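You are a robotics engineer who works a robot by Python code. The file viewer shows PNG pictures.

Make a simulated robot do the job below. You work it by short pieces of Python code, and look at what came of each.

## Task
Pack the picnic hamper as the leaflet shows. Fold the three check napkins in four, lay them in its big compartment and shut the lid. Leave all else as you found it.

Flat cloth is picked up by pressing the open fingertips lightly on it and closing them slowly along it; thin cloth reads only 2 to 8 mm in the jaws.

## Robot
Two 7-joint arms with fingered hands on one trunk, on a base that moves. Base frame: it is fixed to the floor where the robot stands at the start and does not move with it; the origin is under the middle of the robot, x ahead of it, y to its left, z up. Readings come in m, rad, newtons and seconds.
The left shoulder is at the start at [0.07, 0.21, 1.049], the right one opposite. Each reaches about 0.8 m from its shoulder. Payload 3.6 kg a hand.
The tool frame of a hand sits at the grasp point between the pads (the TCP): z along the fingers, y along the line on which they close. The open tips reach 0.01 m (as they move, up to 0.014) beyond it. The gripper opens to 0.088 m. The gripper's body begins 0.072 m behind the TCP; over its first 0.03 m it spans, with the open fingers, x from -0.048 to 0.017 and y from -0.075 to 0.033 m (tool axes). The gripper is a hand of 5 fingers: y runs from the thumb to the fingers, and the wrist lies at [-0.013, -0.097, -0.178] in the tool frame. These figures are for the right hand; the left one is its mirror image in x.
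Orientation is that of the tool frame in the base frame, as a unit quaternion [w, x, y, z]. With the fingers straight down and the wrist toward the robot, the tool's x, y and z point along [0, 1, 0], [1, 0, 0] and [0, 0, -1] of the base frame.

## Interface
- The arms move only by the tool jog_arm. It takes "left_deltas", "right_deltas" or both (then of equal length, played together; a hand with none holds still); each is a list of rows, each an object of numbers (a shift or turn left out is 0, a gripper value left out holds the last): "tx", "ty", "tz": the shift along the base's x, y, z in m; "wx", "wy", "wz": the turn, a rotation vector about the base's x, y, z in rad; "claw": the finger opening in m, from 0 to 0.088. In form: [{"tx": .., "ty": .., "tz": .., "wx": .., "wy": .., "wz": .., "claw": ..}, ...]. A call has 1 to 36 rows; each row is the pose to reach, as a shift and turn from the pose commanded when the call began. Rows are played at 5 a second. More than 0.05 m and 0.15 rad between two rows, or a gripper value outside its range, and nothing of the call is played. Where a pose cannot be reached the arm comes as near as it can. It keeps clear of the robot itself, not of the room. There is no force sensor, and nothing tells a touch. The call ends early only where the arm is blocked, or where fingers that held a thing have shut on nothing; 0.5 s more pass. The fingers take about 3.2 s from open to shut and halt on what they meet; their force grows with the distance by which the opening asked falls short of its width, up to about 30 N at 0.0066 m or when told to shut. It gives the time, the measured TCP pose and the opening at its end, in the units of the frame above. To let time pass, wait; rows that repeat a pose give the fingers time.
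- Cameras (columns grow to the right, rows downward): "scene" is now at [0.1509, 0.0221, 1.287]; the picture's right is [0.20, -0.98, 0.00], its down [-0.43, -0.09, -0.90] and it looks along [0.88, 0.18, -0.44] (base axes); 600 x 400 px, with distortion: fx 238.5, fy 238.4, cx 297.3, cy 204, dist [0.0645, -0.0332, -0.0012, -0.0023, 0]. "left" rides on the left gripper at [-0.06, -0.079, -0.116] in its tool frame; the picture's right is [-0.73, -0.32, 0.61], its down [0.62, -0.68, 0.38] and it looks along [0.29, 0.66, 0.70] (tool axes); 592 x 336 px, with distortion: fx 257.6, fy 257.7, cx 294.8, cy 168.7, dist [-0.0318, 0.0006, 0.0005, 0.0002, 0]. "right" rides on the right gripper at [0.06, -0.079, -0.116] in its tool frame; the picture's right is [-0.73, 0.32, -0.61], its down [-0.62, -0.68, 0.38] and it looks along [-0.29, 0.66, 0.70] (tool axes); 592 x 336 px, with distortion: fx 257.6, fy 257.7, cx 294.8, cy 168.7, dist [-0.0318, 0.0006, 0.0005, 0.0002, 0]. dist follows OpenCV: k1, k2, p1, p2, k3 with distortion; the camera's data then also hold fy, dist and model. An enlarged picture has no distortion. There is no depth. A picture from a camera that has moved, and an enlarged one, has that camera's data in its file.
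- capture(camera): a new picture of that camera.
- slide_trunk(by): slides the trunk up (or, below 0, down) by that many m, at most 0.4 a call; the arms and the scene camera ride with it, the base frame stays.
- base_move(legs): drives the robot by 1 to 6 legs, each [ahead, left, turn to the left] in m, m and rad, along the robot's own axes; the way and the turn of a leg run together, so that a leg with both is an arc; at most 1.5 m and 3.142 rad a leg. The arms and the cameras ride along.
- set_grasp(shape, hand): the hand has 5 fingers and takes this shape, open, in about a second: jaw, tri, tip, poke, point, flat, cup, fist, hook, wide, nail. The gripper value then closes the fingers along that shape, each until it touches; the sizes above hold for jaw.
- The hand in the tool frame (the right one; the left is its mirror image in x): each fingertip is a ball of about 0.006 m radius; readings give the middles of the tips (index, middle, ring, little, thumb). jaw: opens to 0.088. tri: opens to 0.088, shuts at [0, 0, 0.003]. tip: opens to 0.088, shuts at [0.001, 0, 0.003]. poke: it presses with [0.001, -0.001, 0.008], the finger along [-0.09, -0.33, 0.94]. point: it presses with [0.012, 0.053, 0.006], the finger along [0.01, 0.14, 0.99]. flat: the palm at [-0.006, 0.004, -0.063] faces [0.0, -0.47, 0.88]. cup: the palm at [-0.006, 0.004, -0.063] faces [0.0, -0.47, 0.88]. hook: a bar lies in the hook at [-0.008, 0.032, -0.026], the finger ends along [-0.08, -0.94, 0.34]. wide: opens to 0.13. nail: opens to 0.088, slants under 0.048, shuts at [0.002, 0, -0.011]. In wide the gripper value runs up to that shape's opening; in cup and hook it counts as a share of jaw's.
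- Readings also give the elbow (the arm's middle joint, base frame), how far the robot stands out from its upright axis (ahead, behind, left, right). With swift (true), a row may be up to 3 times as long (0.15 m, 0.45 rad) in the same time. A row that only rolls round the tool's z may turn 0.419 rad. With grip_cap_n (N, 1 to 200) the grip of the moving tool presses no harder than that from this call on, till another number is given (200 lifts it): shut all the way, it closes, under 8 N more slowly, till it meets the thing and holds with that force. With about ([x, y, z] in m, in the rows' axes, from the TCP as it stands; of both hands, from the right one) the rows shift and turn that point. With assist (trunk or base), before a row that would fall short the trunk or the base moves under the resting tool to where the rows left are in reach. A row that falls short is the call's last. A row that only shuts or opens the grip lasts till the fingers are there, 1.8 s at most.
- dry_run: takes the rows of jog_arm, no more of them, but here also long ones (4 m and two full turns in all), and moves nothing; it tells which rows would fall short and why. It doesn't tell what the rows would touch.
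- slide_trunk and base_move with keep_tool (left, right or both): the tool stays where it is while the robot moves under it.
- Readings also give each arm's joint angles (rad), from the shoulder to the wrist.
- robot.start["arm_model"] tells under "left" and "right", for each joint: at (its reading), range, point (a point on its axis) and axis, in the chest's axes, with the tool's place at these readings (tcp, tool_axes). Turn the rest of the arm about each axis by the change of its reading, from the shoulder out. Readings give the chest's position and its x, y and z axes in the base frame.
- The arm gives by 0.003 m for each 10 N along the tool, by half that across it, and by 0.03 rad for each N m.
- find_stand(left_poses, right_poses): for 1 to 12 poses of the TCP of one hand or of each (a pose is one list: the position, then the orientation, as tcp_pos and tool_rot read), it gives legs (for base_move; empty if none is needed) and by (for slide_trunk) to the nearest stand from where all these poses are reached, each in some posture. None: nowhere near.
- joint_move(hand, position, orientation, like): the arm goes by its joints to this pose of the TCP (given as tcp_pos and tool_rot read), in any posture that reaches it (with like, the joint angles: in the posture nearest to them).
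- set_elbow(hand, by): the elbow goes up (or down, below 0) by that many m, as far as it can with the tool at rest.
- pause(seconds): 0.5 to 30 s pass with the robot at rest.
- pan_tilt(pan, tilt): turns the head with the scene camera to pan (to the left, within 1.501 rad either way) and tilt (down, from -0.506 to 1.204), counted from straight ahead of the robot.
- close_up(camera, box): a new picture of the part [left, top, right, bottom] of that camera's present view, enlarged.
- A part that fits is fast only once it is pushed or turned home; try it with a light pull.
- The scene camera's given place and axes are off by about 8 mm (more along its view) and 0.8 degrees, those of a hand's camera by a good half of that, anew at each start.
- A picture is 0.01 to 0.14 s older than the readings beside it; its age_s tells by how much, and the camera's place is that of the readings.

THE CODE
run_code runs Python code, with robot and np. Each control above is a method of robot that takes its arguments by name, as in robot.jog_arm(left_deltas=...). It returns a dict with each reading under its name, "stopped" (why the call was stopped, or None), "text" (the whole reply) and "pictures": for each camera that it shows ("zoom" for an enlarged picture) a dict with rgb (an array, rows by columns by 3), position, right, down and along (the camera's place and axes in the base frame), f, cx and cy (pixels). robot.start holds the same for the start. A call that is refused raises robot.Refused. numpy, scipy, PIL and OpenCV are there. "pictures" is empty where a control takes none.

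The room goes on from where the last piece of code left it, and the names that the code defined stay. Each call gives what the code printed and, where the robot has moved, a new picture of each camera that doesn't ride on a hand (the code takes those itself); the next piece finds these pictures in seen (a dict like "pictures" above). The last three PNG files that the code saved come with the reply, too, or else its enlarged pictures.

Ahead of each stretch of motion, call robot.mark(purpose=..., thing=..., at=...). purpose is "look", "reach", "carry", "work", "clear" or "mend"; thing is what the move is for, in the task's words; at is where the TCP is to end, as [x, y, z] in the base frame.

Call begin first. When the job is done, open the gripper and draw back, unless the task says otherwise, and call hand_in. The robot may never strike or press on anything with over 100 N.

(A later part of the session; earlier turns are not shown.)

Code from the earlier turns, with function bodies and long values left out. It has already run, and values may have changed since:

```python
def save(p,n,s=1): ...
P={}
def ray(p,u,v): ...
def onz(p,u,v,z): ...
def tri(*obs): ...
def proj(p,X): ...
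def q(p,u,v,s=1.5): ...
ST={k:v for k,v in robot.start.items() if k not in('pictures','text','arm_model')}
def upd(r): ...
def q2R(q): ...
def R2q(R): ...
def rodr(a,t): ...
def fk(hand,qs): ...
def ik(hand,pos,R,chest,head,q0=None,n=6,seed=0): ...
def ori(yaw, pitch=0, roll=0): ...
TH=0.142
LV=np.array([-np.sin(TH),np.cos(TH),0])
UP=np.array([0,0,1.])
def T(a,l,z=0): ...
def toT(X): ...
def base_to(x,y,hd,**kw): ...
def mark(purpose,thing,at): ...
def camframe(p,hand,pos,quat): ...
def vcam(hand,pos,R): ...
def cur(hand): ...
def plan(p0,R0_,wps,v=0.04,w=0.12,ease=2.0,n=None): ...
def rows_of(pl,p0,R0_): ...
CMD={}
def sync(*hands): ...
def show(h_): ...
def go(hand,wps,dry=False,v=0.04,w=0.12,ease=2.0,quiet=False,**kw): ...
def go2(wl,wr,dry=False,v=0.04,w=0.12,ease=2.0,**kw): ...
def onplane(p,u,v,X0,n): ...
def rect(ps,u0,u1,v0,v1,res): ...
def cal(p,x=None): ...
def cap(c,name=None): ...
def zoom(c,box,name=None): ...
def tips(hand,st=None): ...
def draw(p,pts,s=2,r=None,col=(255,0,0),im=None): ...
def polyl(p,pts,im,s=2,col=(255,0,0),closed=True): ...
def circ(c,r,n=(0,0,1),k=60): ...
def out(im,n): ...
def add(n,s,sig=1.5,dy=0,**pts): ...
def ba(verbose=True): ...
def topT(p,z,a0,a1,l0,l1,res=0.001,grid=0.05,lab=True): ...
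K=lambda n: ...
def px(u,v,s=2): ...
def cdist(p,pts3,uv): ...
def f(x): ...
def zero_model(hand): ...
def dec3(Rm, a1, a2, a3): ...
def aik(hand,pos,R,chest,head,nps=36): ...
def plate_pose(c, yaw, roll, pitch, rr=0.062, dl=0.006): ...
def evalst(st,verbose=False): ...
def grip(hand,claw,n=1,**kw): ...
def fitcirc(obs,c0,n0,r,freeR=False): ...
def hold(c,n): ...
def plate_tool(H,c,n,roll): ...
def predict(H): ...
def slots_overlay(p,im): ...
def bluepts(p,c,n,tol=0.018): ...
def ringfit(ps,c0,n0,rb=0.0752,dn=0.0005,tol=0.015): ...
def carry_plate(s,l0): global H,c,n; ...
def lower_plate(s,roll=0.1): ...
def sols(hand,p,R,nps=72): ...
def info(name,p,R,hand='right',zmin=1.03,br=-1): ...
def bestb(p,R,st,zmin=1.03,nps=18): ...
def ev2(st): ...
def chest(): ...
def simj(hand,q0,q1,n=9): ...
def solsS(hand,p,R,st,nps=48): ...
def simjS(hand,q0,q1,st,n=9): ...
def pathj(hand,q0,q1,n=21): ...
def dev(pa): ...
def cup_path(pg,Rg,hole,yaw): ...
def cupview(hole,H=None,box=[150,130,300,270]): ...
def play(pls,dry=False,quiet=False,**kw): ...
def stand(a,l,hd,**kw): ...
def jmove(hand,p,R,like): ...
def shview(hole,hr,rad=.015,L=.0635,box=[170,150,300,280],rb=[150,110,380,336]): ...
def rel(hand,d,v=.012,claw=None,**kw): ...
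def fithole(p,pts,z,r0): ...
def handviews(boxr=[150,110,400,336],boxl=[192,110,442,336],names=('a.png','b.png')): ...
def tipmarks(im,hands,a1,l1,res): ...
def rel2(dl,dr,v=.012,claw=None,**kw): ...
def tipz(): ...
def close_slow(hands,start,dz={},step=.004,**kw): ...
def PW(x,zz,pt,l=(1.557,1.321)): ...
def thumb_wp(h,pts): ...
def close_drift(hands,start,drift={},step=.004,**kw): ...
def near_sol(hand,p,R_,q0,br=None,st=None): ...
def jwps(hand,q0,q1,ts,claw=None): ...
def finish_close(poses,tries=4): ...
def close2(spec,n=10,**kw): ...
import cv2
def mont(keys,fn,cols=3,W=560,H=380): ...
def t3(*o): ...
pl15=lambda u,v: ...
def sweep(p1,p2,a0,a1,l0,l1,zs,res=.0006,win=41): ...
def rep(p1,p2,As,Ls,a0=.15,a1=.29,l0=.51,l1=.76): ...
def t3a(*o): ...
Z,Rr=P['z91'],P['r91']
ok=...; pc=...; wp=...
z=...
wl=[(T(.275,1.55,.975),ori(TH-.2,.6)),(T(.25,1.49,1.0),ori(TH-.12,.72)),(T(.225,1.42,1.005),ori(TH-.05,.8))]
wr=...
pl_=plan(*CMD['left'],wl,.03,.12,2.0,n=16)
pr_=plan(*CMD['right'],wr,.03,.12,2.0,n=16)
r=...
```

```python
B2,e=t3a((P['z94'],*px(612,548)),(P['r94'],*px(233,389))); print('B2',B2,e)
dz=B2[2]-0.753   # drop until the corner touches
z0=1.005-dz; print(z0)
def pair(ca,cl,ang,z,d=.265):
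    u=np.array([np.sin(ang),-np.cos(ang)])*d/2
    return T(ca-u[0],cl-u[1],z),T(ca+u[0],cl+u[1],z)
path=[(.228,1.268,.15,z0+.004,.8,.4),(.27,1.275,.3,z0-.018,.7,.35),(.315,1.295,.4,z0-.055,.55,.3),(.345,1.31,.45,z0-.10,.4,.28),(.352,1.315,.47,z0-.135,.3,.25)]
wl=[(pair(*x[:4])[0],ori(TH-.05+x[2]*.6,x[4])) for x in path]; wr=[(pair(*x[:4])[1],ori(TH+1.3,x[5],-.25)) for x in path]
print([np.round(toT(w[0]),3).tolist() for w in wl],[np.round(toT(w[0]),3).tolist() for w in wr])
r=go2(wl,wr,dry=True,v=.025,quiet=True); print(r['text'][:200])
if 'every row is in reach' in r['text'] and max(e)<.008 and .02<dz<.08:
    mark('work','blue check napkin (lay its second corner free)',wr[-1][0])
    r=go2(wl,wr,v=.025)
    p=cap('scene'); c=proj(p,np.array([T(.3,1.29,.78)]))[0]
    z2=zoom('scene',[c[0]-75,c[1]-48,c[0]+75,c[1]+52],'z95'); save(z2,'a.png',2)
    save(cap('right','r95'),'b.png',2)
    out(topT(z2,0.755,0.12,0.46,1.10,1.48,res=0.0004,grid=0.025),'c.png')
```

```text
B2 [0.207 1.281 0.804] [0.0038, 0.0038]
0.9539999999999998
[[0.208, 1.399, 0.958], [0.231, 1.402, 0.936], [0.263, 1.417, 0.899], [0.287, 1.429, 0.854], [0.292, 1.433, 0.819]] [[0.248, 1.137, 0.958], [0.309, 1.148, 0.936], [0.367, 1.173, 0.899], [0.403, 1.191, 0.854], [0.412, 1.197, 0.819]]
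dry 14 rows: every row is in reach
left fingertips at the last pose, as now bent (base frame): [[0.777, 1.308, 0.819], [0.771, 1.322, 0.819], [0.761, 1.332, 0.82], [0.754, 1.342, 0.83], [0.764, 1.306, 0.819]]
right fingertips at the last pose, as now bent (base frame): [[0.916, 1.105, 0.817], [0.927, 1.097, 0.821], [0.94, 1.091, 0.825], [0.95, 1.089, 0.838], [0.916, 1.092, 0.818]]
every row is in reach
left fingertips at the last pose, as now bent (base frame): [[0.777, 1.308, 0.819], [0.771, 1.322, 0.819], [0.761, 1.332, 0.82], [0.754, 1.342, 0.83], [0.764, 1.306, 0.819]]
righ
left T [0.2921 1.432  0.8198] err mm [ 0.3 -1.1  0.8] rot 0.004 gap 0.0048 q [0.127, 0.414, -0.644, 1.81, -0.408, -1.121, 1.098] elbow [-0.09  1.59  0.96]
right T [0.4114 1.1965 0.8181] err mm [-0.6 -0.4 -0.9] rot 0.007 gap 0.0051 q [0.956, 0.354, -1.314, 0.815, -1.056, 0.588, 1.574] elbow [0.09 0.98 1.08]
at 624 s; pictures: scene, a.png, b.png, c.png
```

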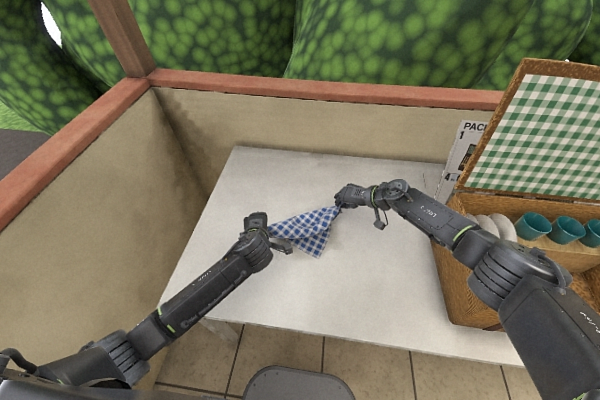

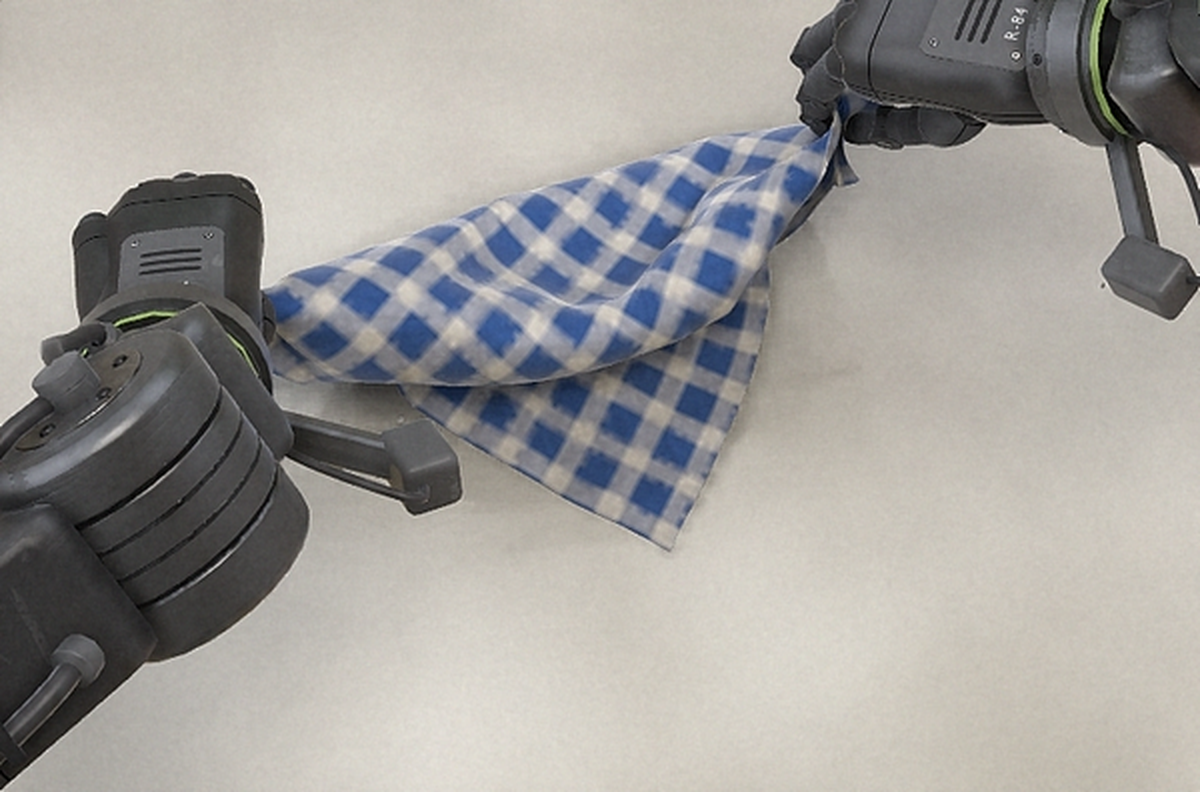

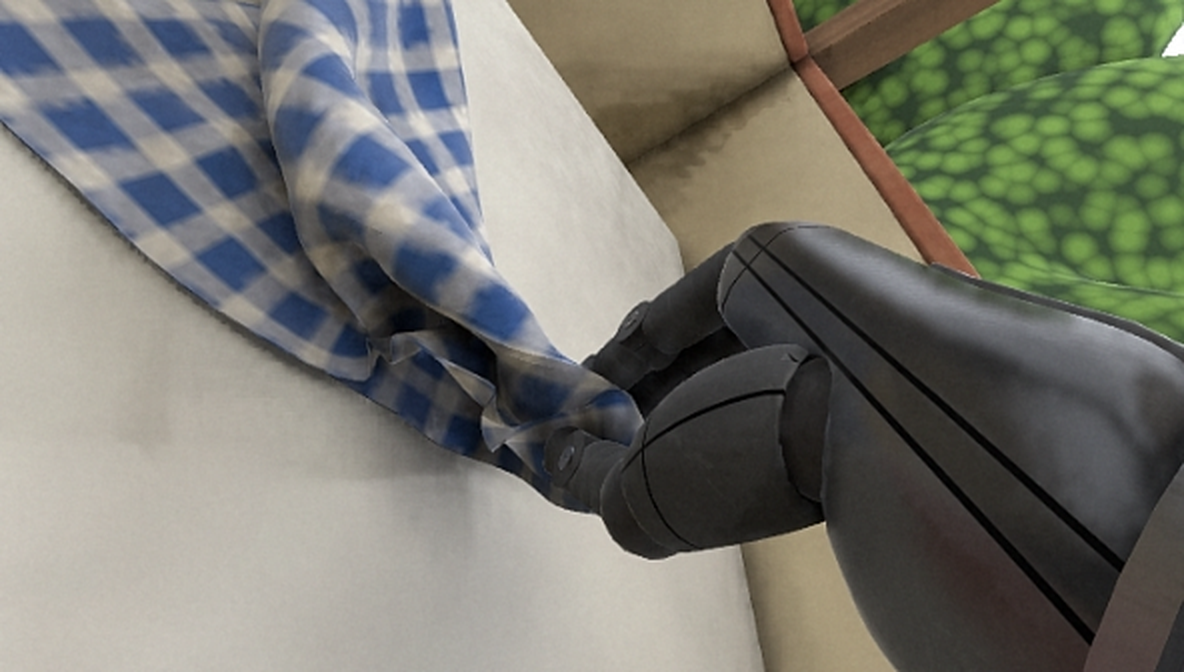

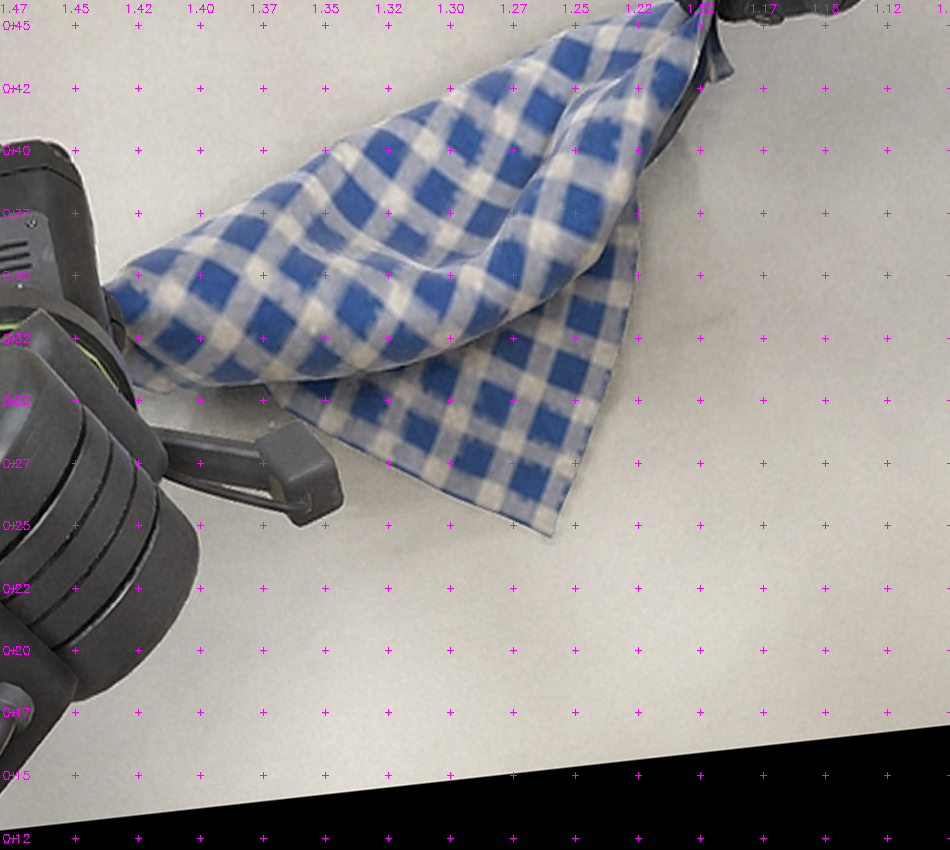

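```python
Rq=ori(TH+1.3,.22,-.25); RR=ori(TH+1.2,.02)
wl=[(T(.325,1.455,.805),ori(TH+.2,.25))]; wr=[(T(.418,1.194,.795),Rq)]
r=go2(wl,wr,dry=True,v=.015,quiet=True); print(r['text'][:60])
if 'every row is in reach' in r['text']:
    r=go2(wl,wr,v=.015)
    pq=CMD['right'][0]
    pls=[(pq+d*UP,Rq,.04) for d in (.0005,.001,.002,.005)]+plan(pq+.005*UP,Rq,[(T(.405,1.195,.845),Rq,.04,.02),(T(.335,1.24,.845),ori(TH+1.25,.12,-.1),.035),(T(.29,1.278,.805),RR,.035)],v=.03)
    r=play({'right':pls},dry=True,quiet=True); print(r['text'][:60])
    if 'every row is in reach' in r['text']:
        mark('reach','blue check napkin (its second corner)',T(.285,1.278,.76))
        r=play({'right':pls})
        pr=cap('right','r96'); save(pr,'a.png',2)
        z2=zoom('scene',[c[0]-66,c[1]-46,c[0]+66,c[1]+42],'z96'); save(z2,'b.png',2)
        out(tipmarks(topT(pr,0.755,0.21,0.39,1.20,1.40,res=0.00025,grid=0.025),['right'],.39,1.40,.00025),'c.png')
```

```text
dry 5 rows: every row is in reach
left fingertips at the last pose, as now bent (base frame): [[0.807, 1.334, 0.804], [0.801, 1.348, 0.805], [0.791, 1.358, 0.805], [0.786, 1.369, 0.816], [0.795, 1.333, 0.805]]
right fingertips at the last pose, as now bent (base frame): [[0.922, 1.103, 0.792], [0.934, 1.095, 0.796], [0.946, 1.09, 0.801], [0.956, 1.087, 0.814], [0.923, 1.09, 0.794]]
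every row is in reach
left fingertips at the last pose, as n
left T [0.3248 1.4537 0.8053] err mm [-0.  -1.4  0.3] rot 0.003 gap 0.0048 q [0.215, 0.435, -0.618, 1.672, -0.258, -1.025, 1.028] elbow [-0.06  1.6   0.97]
right T [0.4181 1.1939 0.7948] err mm [ 0.1 -0.  -0.2] rot 0.004 gap 0.0051 q [0.948, 0.248, -1.271, 0.604, -1.026, 0.644, 1.44] elbow [0.09 1.01 1.08]
dry 14 rows: every row is in reach
right fingertips at the last pose, as now bent (base frame): [[0.784, 1.167, 0.801], [0.795, 1.16, 0.803], [0.808, 1.153, 0.805], [0.821, 1.152, 0.815], [0.784, 1.155, 0.805]]
every row is in reach
right fingertips at the last pose, as 
right T [0.2898 1.2776 0.8056] err mm [-0.1 -0.4  0.6] rot 0.005 gap 0.034 q [1.223, 0.36, -1.929, 1.318, -1.569, 0.386, 2.813] elbow [0.12 0.98 1.14]
at 630 s; pictures: scene, a.png, b.png, c.png
```

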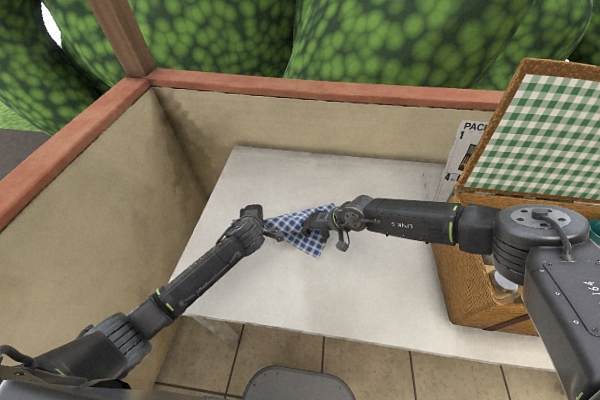

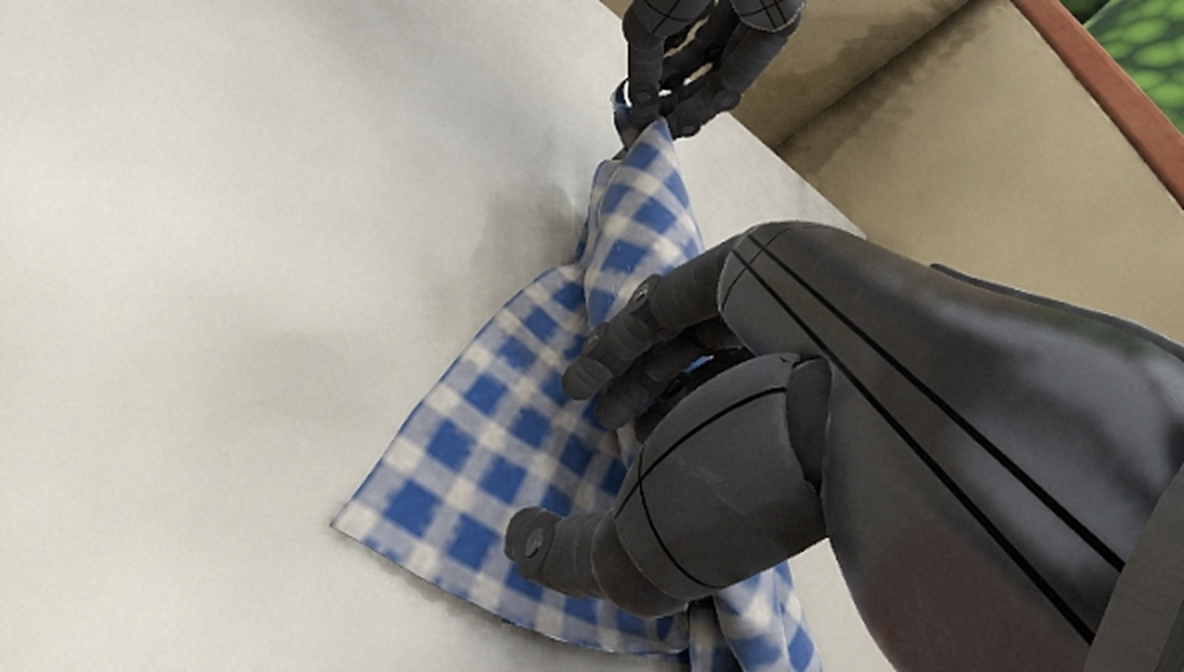

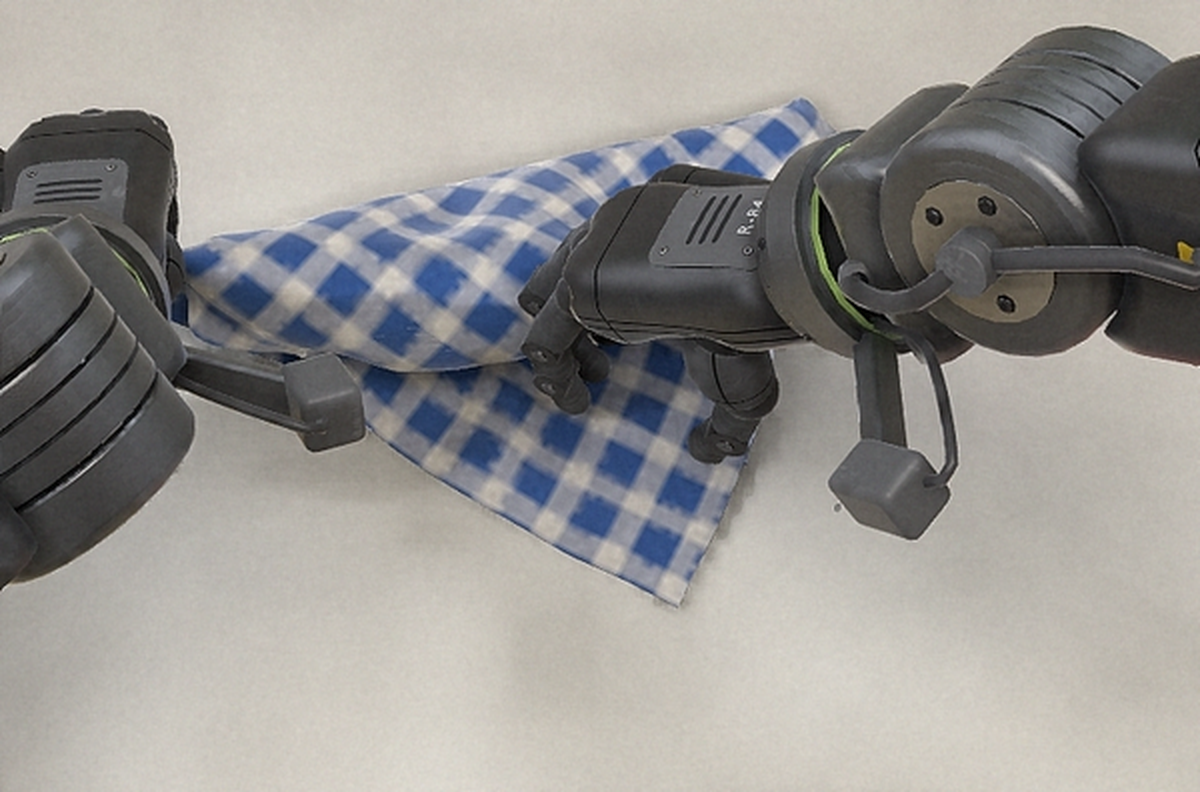

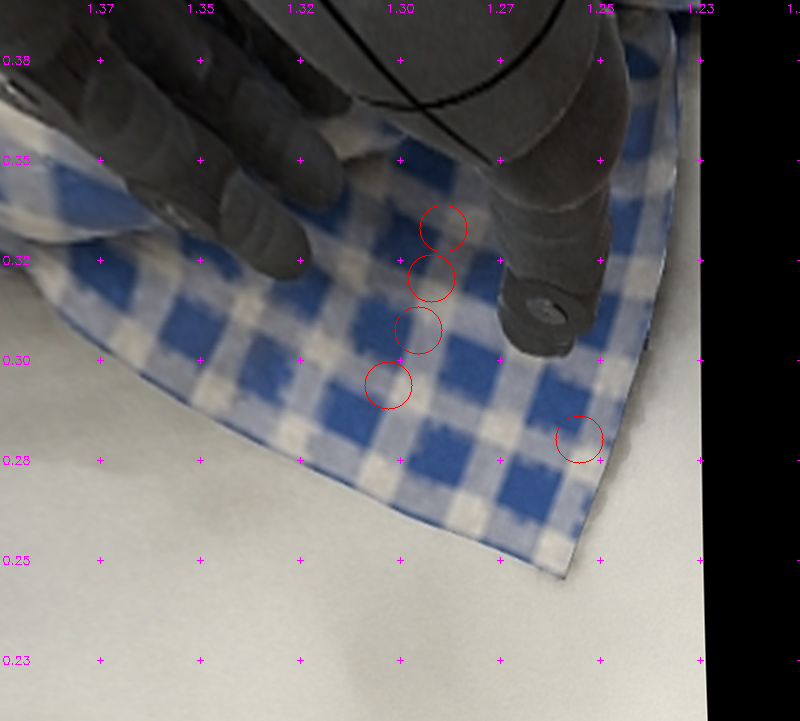

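```python
pc=T(.283,1.281,.7595)
wp=[(pc+.014*UP,RR,.035,.02),(pc,RR,.035,.008)]
r=go('right',wp,dry=True,quiet=True); print(r['text'][:30])
if 'every row is in reach' in r['text']:
    r=go('right',wp); tz=[toT(t)[2] for t in tips('right')]; print(np.round(tz,4))
    if r['ok'] and abs(min(tz[:2])-tz[4])<0.0018:
        r=close2({'right':(.034,0)},n=8,grip_cap_n=12)
        z=zoom('right',[130,110,420,336],'zr97'); out(draw(z,tips('right')[[0,1,4]],r=.006),'a.png')
        mark('work','blue check napkin (hang it flat by two corners)',T(.2,1.17,1.03))
        r=go('right',[(T(.281,1.277,.785),RR,None,.012),(T(.272,1.255,.835),ori(TH+1.25,.1,-.1),None,.02)]); print(r['stopped'],ST['right_finger_gap'])
        save(cap('right','r98'),'b.png',2)
        z2=zoom('scene',[c[0]-66,c[1]-46,c[0]+66,c[1]+42],'z98'); save(z2,'c.png',2)
```

```text
dry 6 rows: every row is in reach
right fingertips at the last pose, as now bent (base frame): [[0.778, 1.182, 0.757], [0.792, 1.178, 0.757], [0.806, 1.176, 0.76], [0.819, 1.175, 0.77], [0.772, 1.134, 0.756]]
every row is in reach
right fi
right T [0.2824 1.2807 0.7616] err mm [-0.6 -0.4  2.1] rot 0.005 gap 0.0343 q [1.11, 0.305, -1.904, 1.185, -1.52, 0.349, 2.683] elbow [0.11 0.99 1.1 ]
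[0.7594 0.7593 0.7612 0.7723 0.7583]
right T [0.2828 1.2808 0.7608] err mm [-0.2 -0.3  1.3] rot 0.003 gap 0.0 q [1.108, 0.307, -1.902, 1.185, -1.52, 0.346, 2.681] elbow [0.11 0.99 1.1 ]
right 0.0 [[0.2756, 1.2852, 0.758], [0.2912, 1.2763, 0.7577], [0.3045, 1.2714, 0.76], [0.3167, 1.2678, 0.7706], [0.2834, 1.2831, 0.7586]]
right T [0.2714 1.2549 0.8353] err mm [-0.6 -0.2  0.3] rot 0.002 gap 0.0 q [1.185, 0.548, -1.829, 1.58, -1.948, 0.38, 3.007] elbow [0.09 0.92 1.14]
None 0.0
at 640 s; pictures: scene, a.png, b.png, c.png
```

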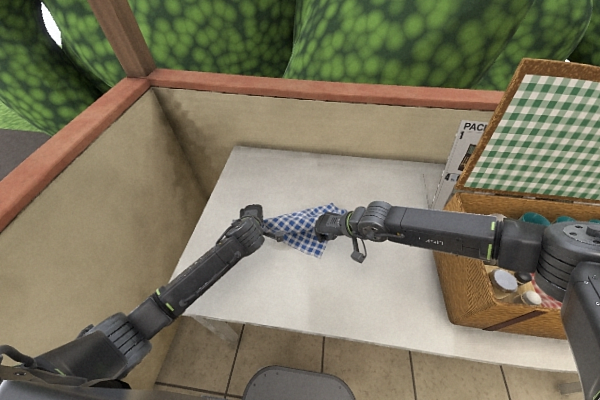

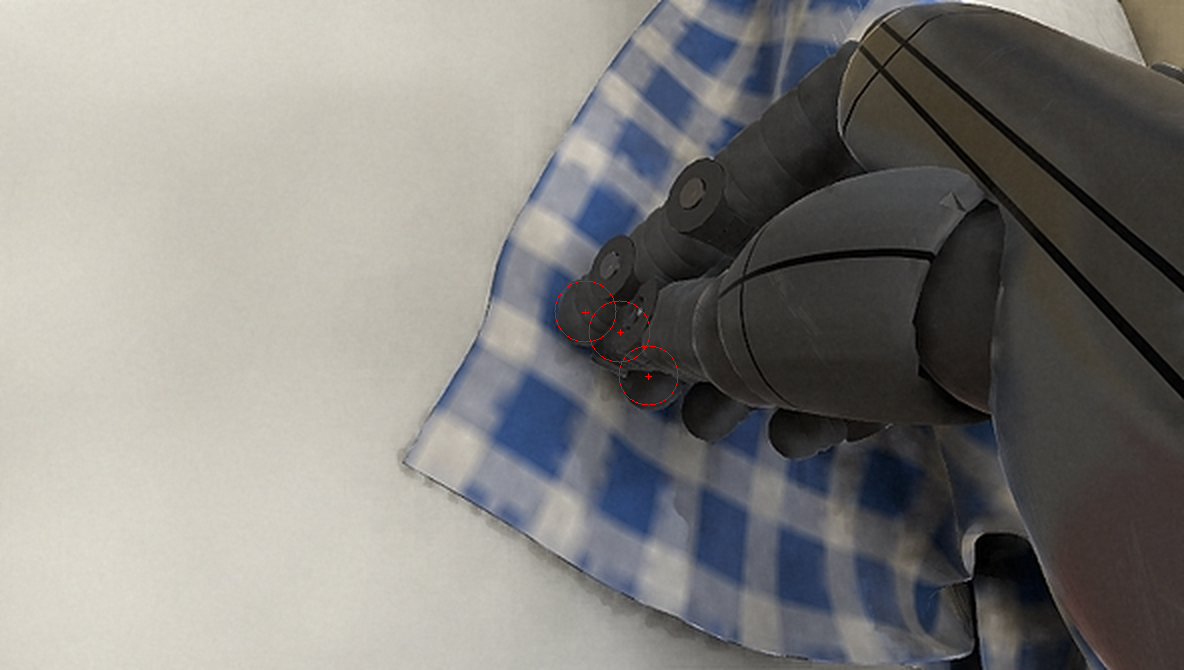

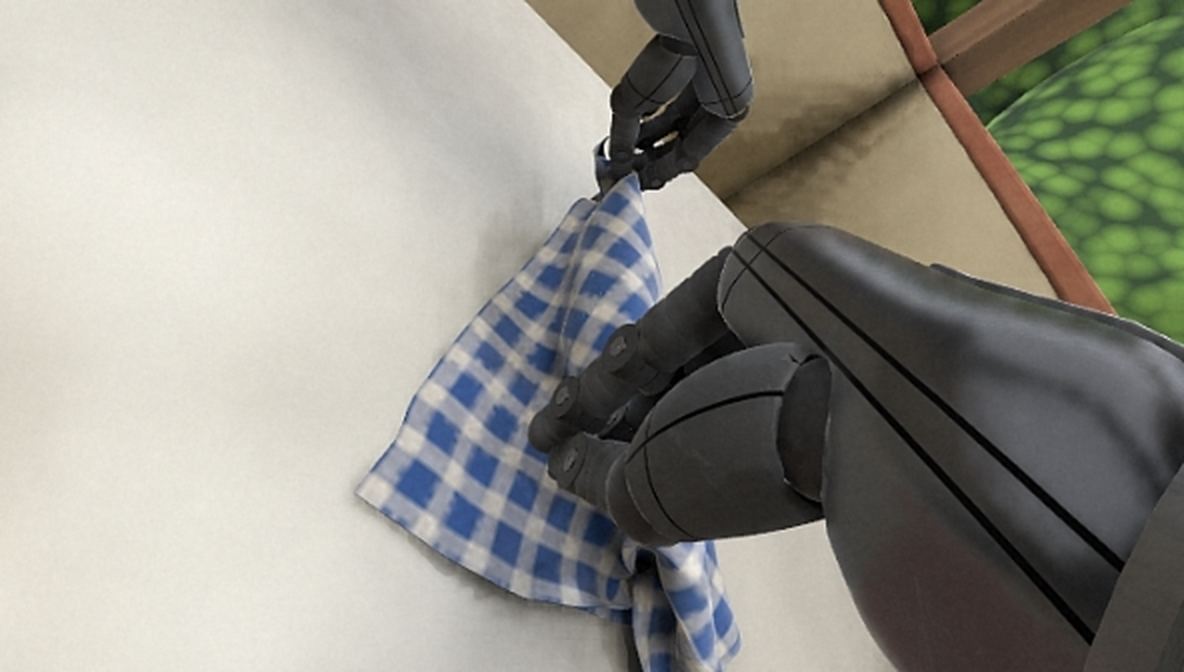

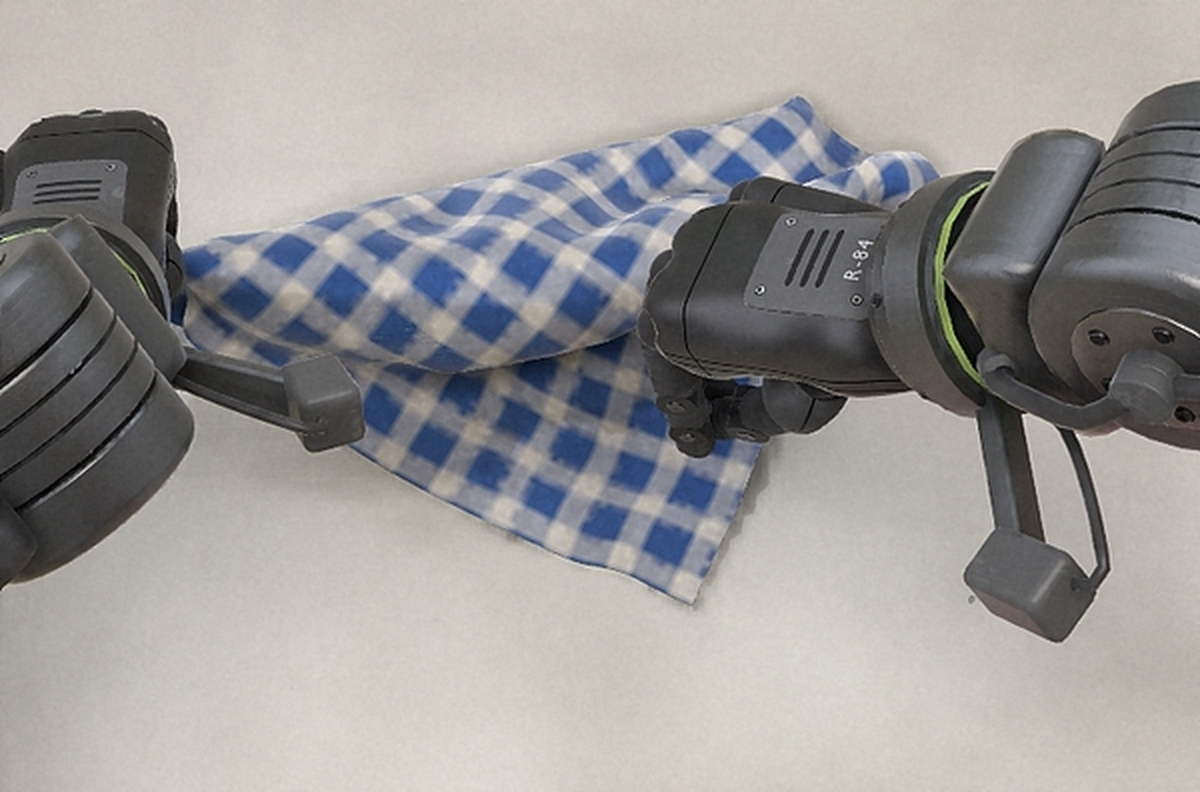

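```python
print('corner',toT(onz(P['r98'],*px(357,494),.754)),toT(onz(P['r96'],*px(331,525),.754)))
RR=ori(TH+1.22,.045); pc=T(.286,1.281,.7578)
wp=[(T(.282,1.272,.80),RR,.04,.015),(pc+.014*UP,RR,.04,.015),(pc,RR,.04,.008)]
r=go('right',wp,dry=True,quiet=True); print(r['text'][:30])
if 'every row is in reach' in r['text']:
    mark('mend','blue check napkin (pinch its corner again)',pc)
    r=go('right',wp); tz=[toT(t)[2] for t in tips('right')]; print(np.round(tz,4),ST['right_finger_gap'])
    z=zoom('right',[130,110,420,336],'zr99'); out(draw(z,tips('right')[[0,1,4]],r=.006),'a.png')
    if not r['stopped']:
        r=close2({'right':(.04,0)},n=10,grip_cap_n=16)
        z=zoom('right',[130,110,420,336],'zr100'); out(draw(z,tips('right')[[0,1,4]],r=.006),'b.png')
```

```text
corner [0.2419 1.2465 0.754 ] [0.2399 1.2521 0.754 ]
dry 9 rows: every row is in reach
right fingertips at the last pose, as now bent (base frame): [[0.775, 1.163, 0.754], [0.792, 1.158, 0.755], [0.804, 1.155, 0.757], [0.817, 1.154, 0.768], [0.782, 1.157, 0.758]]
every row is in reach
right fi
right T [0.286  1.2814 0.7623] err mm [-0.   0.4  4.5] rot 0.003 gap 0.0405 q [1.018, 0.323, -1.735, 1.161, -1.569, 0.429, 2.578] elbow [0.09 0.99 1.09]
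[0.7593 0.7605 0.7624 0.7737 0.7577] 0.0405
right T [0.2853 1.2806 0.7593] err mm [-0.6 -0.5  1.5] rot 0.004 gap 0.0095 q [1.007, 0.328, -1.73, 1.159, -1.562, 0.422, 2.562] elbow [0.09 0.99 1.08]
right 0.0095 [[0.2844, 1.2922, 0.758], [0.296, 1.2854, 0.7584], [0.3096, 1.2792, 0.7599], [0.3222, 1.2768, 0.77], [0.2835, 1.2811, 0.7603]]
at 647 s; pictures: scene, a.png, b.png
```

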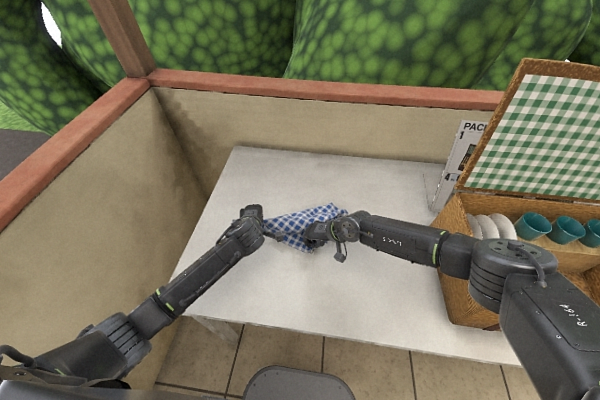

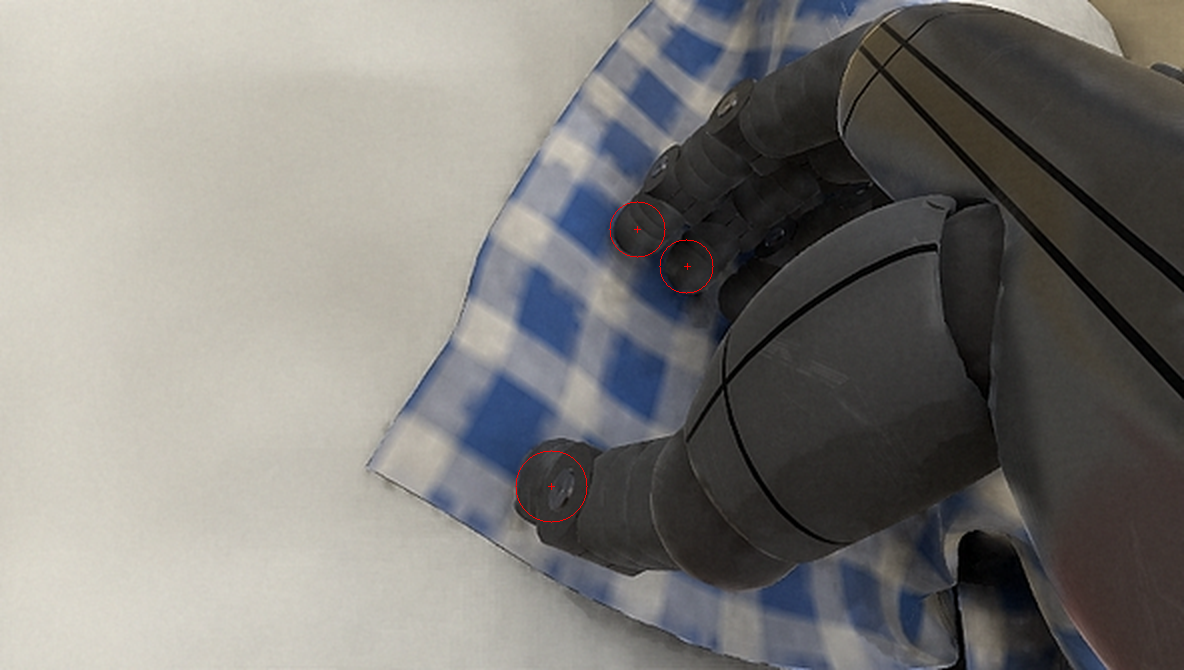

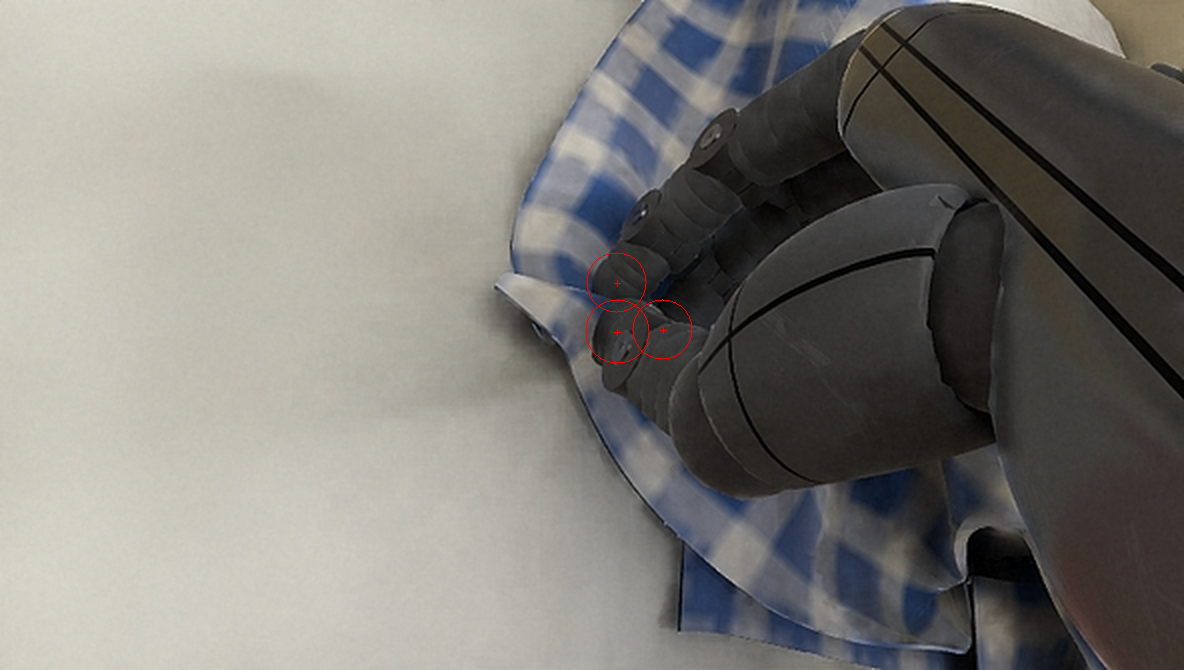

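```python
ok=False
for Rr_ in (ori(TH+1.25,.35,-.45),ori(TH+1.35,.3,-.4)):
    wl=[(T(.318,1.452,.82),ori(TH+.15,.3),None,.015),(T(.275,1.41,.925),ori(TH+.05,.6)),(T(.215,1.362,1.04),ori(TH,.92))]
    wr=[(T(.284,1.272,.795),RR,None,.015),(T(.258,1.208,.915),ori(TH+1.3,.2,-.2)),(T(.215,1.147,1.04),Rr_)]
    r=go2(wl,wr,dry=True,v=.03,quiet=True); print(r['text'][:150])
    if 'every row is in reach' in r['text']: ok=True; break
if ok:
    mark('work','blue check napkin (hang it flat by two corners)',wr[-1][0])
    r=go2(wl,wr,v=.03)
    p=cap('scene'); c=proj(p,np.array([T(.215,1.255,.91)]))[0]
    z2=zoom('scene',[c[0]-100,c[1]-85,c[0]+100,c[1]+48],'z101'); save(z2,'b.png',2)
    save(cap('left','l101'),'a.png',2); save(cap('right','r101'),'c.png',2)
```

```text
dry 15 rows: every row is in reach
left fingertips at the last pose, as now bent (base frame): [[0.709, 1.224, 1.046], [0.706, 1.239, 1.046], [0.699, 1.251, 1.043], [0.689, 1.262, 1.05], [0.699, 1.226, 1.04]]
right fingertips at the last pose, as now bent (base frame): [[0.728, 1.027, 1.04], [0.739, 1.02, 1.045], [0.75, 1.015, 1.052], [0.757, 1.01, 1.066], [0.728, 1.016, 1.04]]
every row is in reach
left fingertips at the last pose, as now bent (base frame): [[0.709, 1.224, 1.046], [0.706, 1.239, 1.046], [0.699, 1.251, 1.043]
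left T [0.2152 1.3601 1.0401] err mm [ 0.4 -1.8  0.1] rot 0.005 gap 0.0048 q [-0.04, 0.449, -0.789, 2.431, -0.969, -1.096, 1.016] elbow [-0.14  1.6   0.96]
right T [0.2143 1.1459 1.0403] err mm [-0.5 -1.2  0.3] rot 0.005 gap 0.0061 q [0.63, 1.176, -0.876, 2.384, -2.25, 0.607, 3.019] elbow [-0.07  0.79  1.15]
at 652 s; pictures: scene, b.png, a.png, c.png
```

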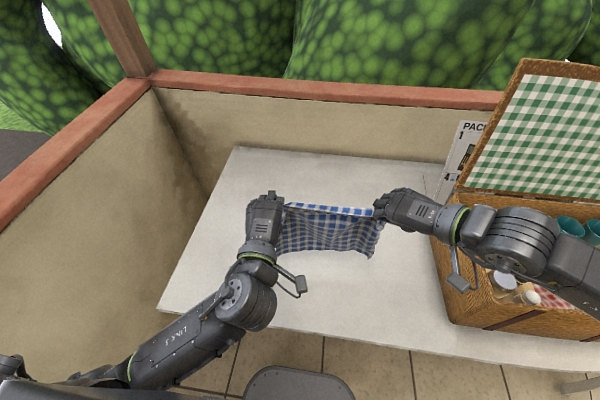

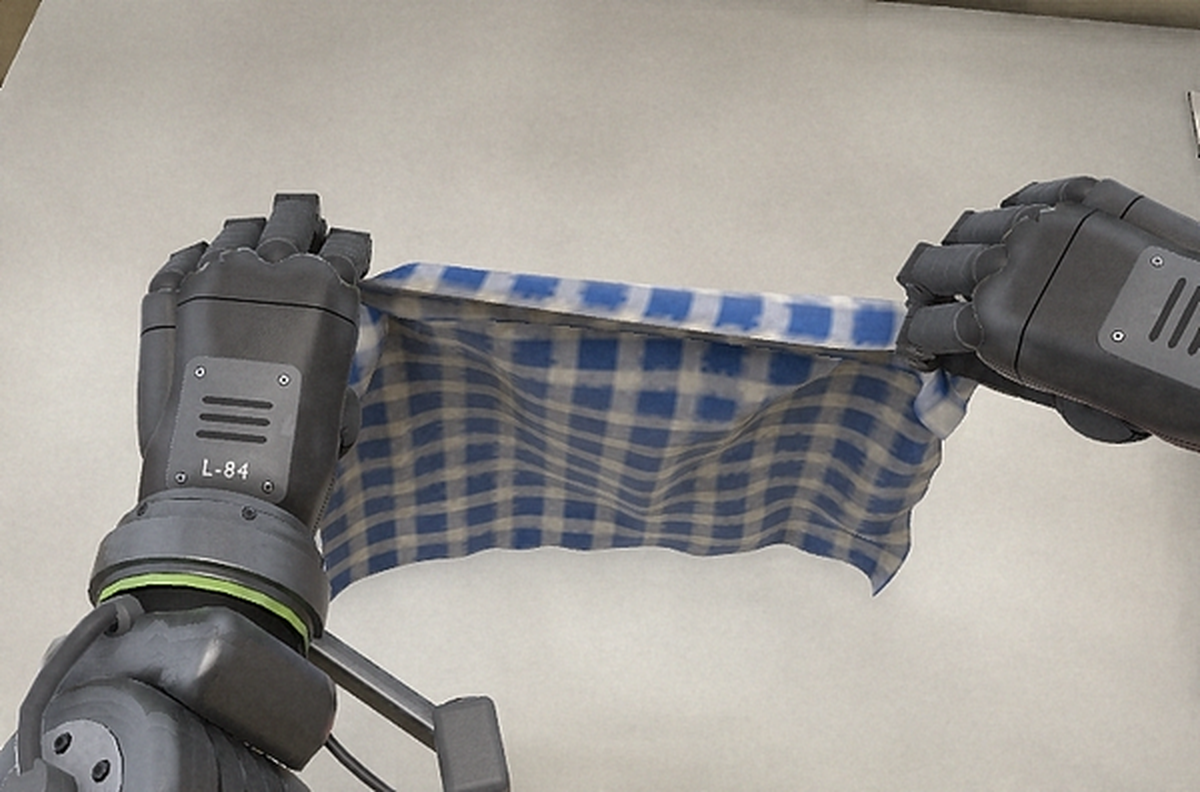

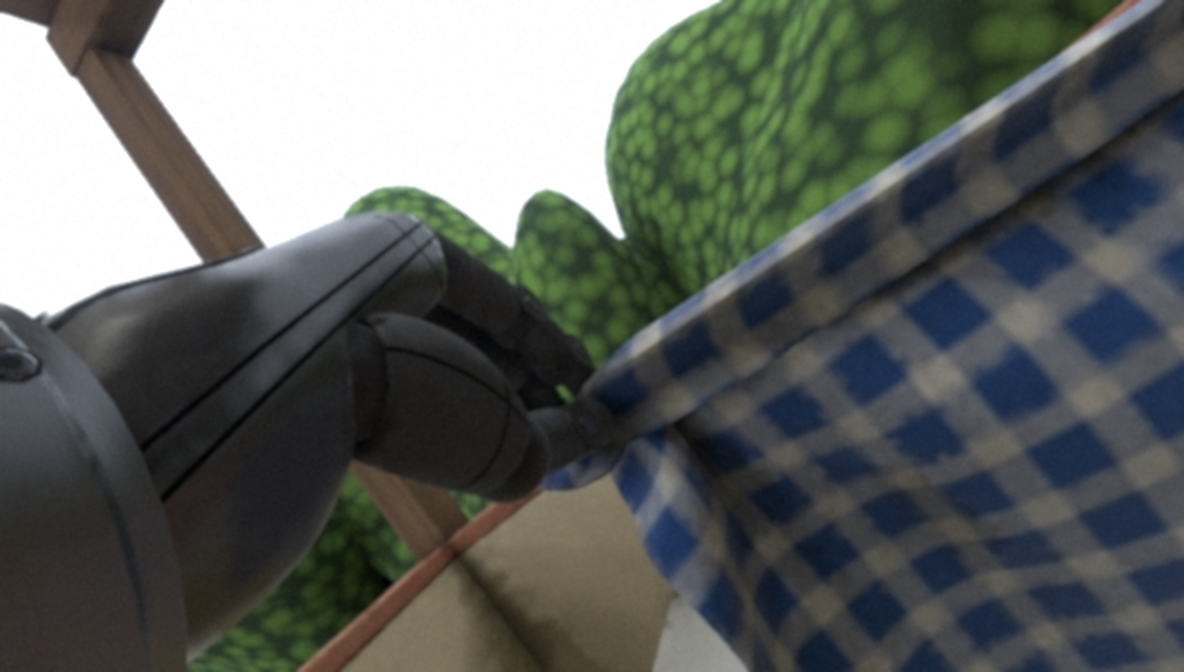

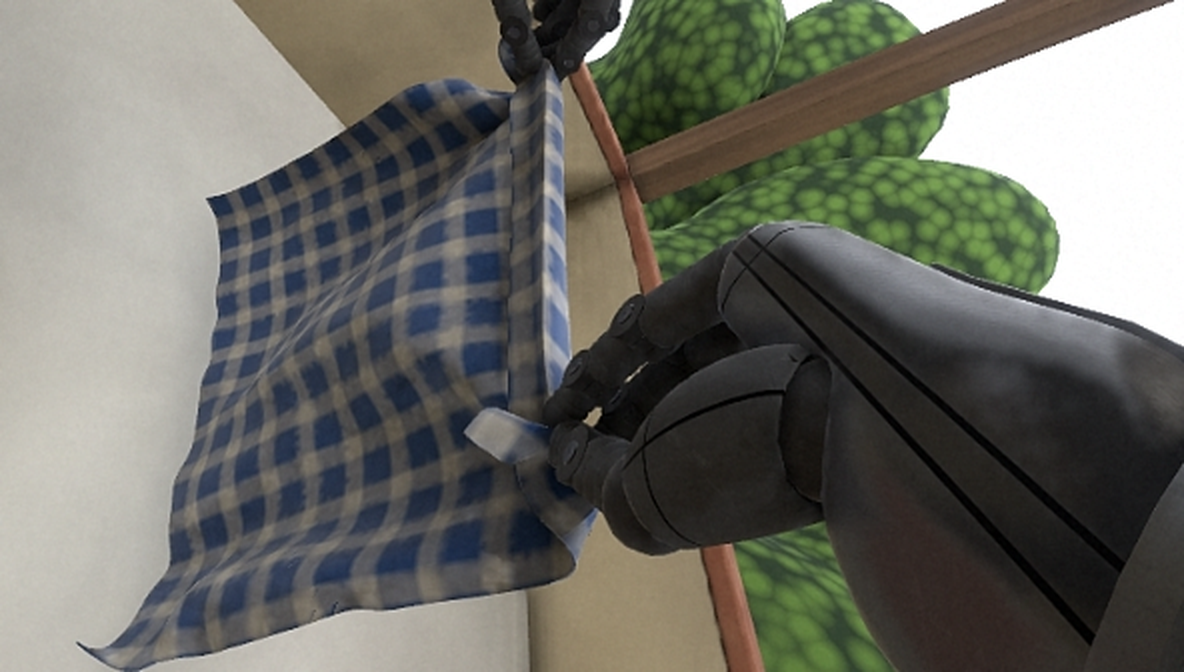

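```python
print('BR',t3a((P['z101'],*px(873,596)),(P['r101'],*px(77,642))))
r=stand(-0.283,1.273,-0.02)
pl_,pr_=toT(CMD['left'][0]),toT(CMD['right'][0]); print(pl_,pr_)
wl=[(T(pl_[0]-.022,pl_[1]-.004,1.03),ori(TH,.95))]; wr=[(T(pl_[0]-.022,pr_[1]+.004,1.03),ori(TH+1.3,.33,-.45))]
r=go2(wl,wr,dry=True,v=.015,quiet=True); print(r['text'][:150])
if 'every row is in reach' in r['text']: r=go2(wl,wr,v=.015)
p=cap('scene'); c=proj(p,np.array([T(.14,1.255,.90)]))[0]
z2=zoom('scene',[c[0]-100,c[1]-80,c[0]+100,c[1]+53],'z102'); save(z2,'b.png',2)
save(cap('right','r102'),'c.png',2)
```

```text
BR (array([0.231, 1.123, 0.811]), [0.0075, 0.0075])
base None [0.2191, 1.0732, 0.125] [-0.2822  1.276 ]
[0.1526 1.3632 1.0407] [0.1535 1.1491 1.0402]
dry 4 rows: every row is in reach
left fingertips at the last pose, as now bent (base frame): [[0.626, 1.211, 1.036], [0.622, 1.226, 1.035], [0.616, 1.238, 1.032], [0.606, 1.249, 1.04], [0.616, 1.213, 1.029]]
right fingertips at the last pose, as now bent (base frame): [[0.643, 1.022, 1.027], [0.655, 1.017, 1.034], [0.666, 1.01, 1.04], [0.673, 1.006, 1.055], [0.644, 1.012, 1.03]]
every row is in reach
left fingertips at the last pose, as now bent (base frame): [[0.626, 1.211, 1.036], [0.622, 1.226, 1.035], [0.616, 1.238, 1.032]
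left T [0.1309 1.3596 1.0297] err mm [ 0.3  0.4 -0.3] rot 0.003 gap 0.0048 q [-0.12, 0.466, -0.829, 2.433, -1.115, -1.059, 1.101] elbow [-0.22  1.6   0.96]
right T [0.1313 1.154  1.0293] err mm [ 0.6  1.  -0.7] rot 0.005 gap 0.0048 q [0.508, 1.169, -0.791, 2.429, -2.236, 0.641, 2.943] elbow [-0.13  0.79  1.14]
at 659 s; pictures: scene, b.png, c.png
```

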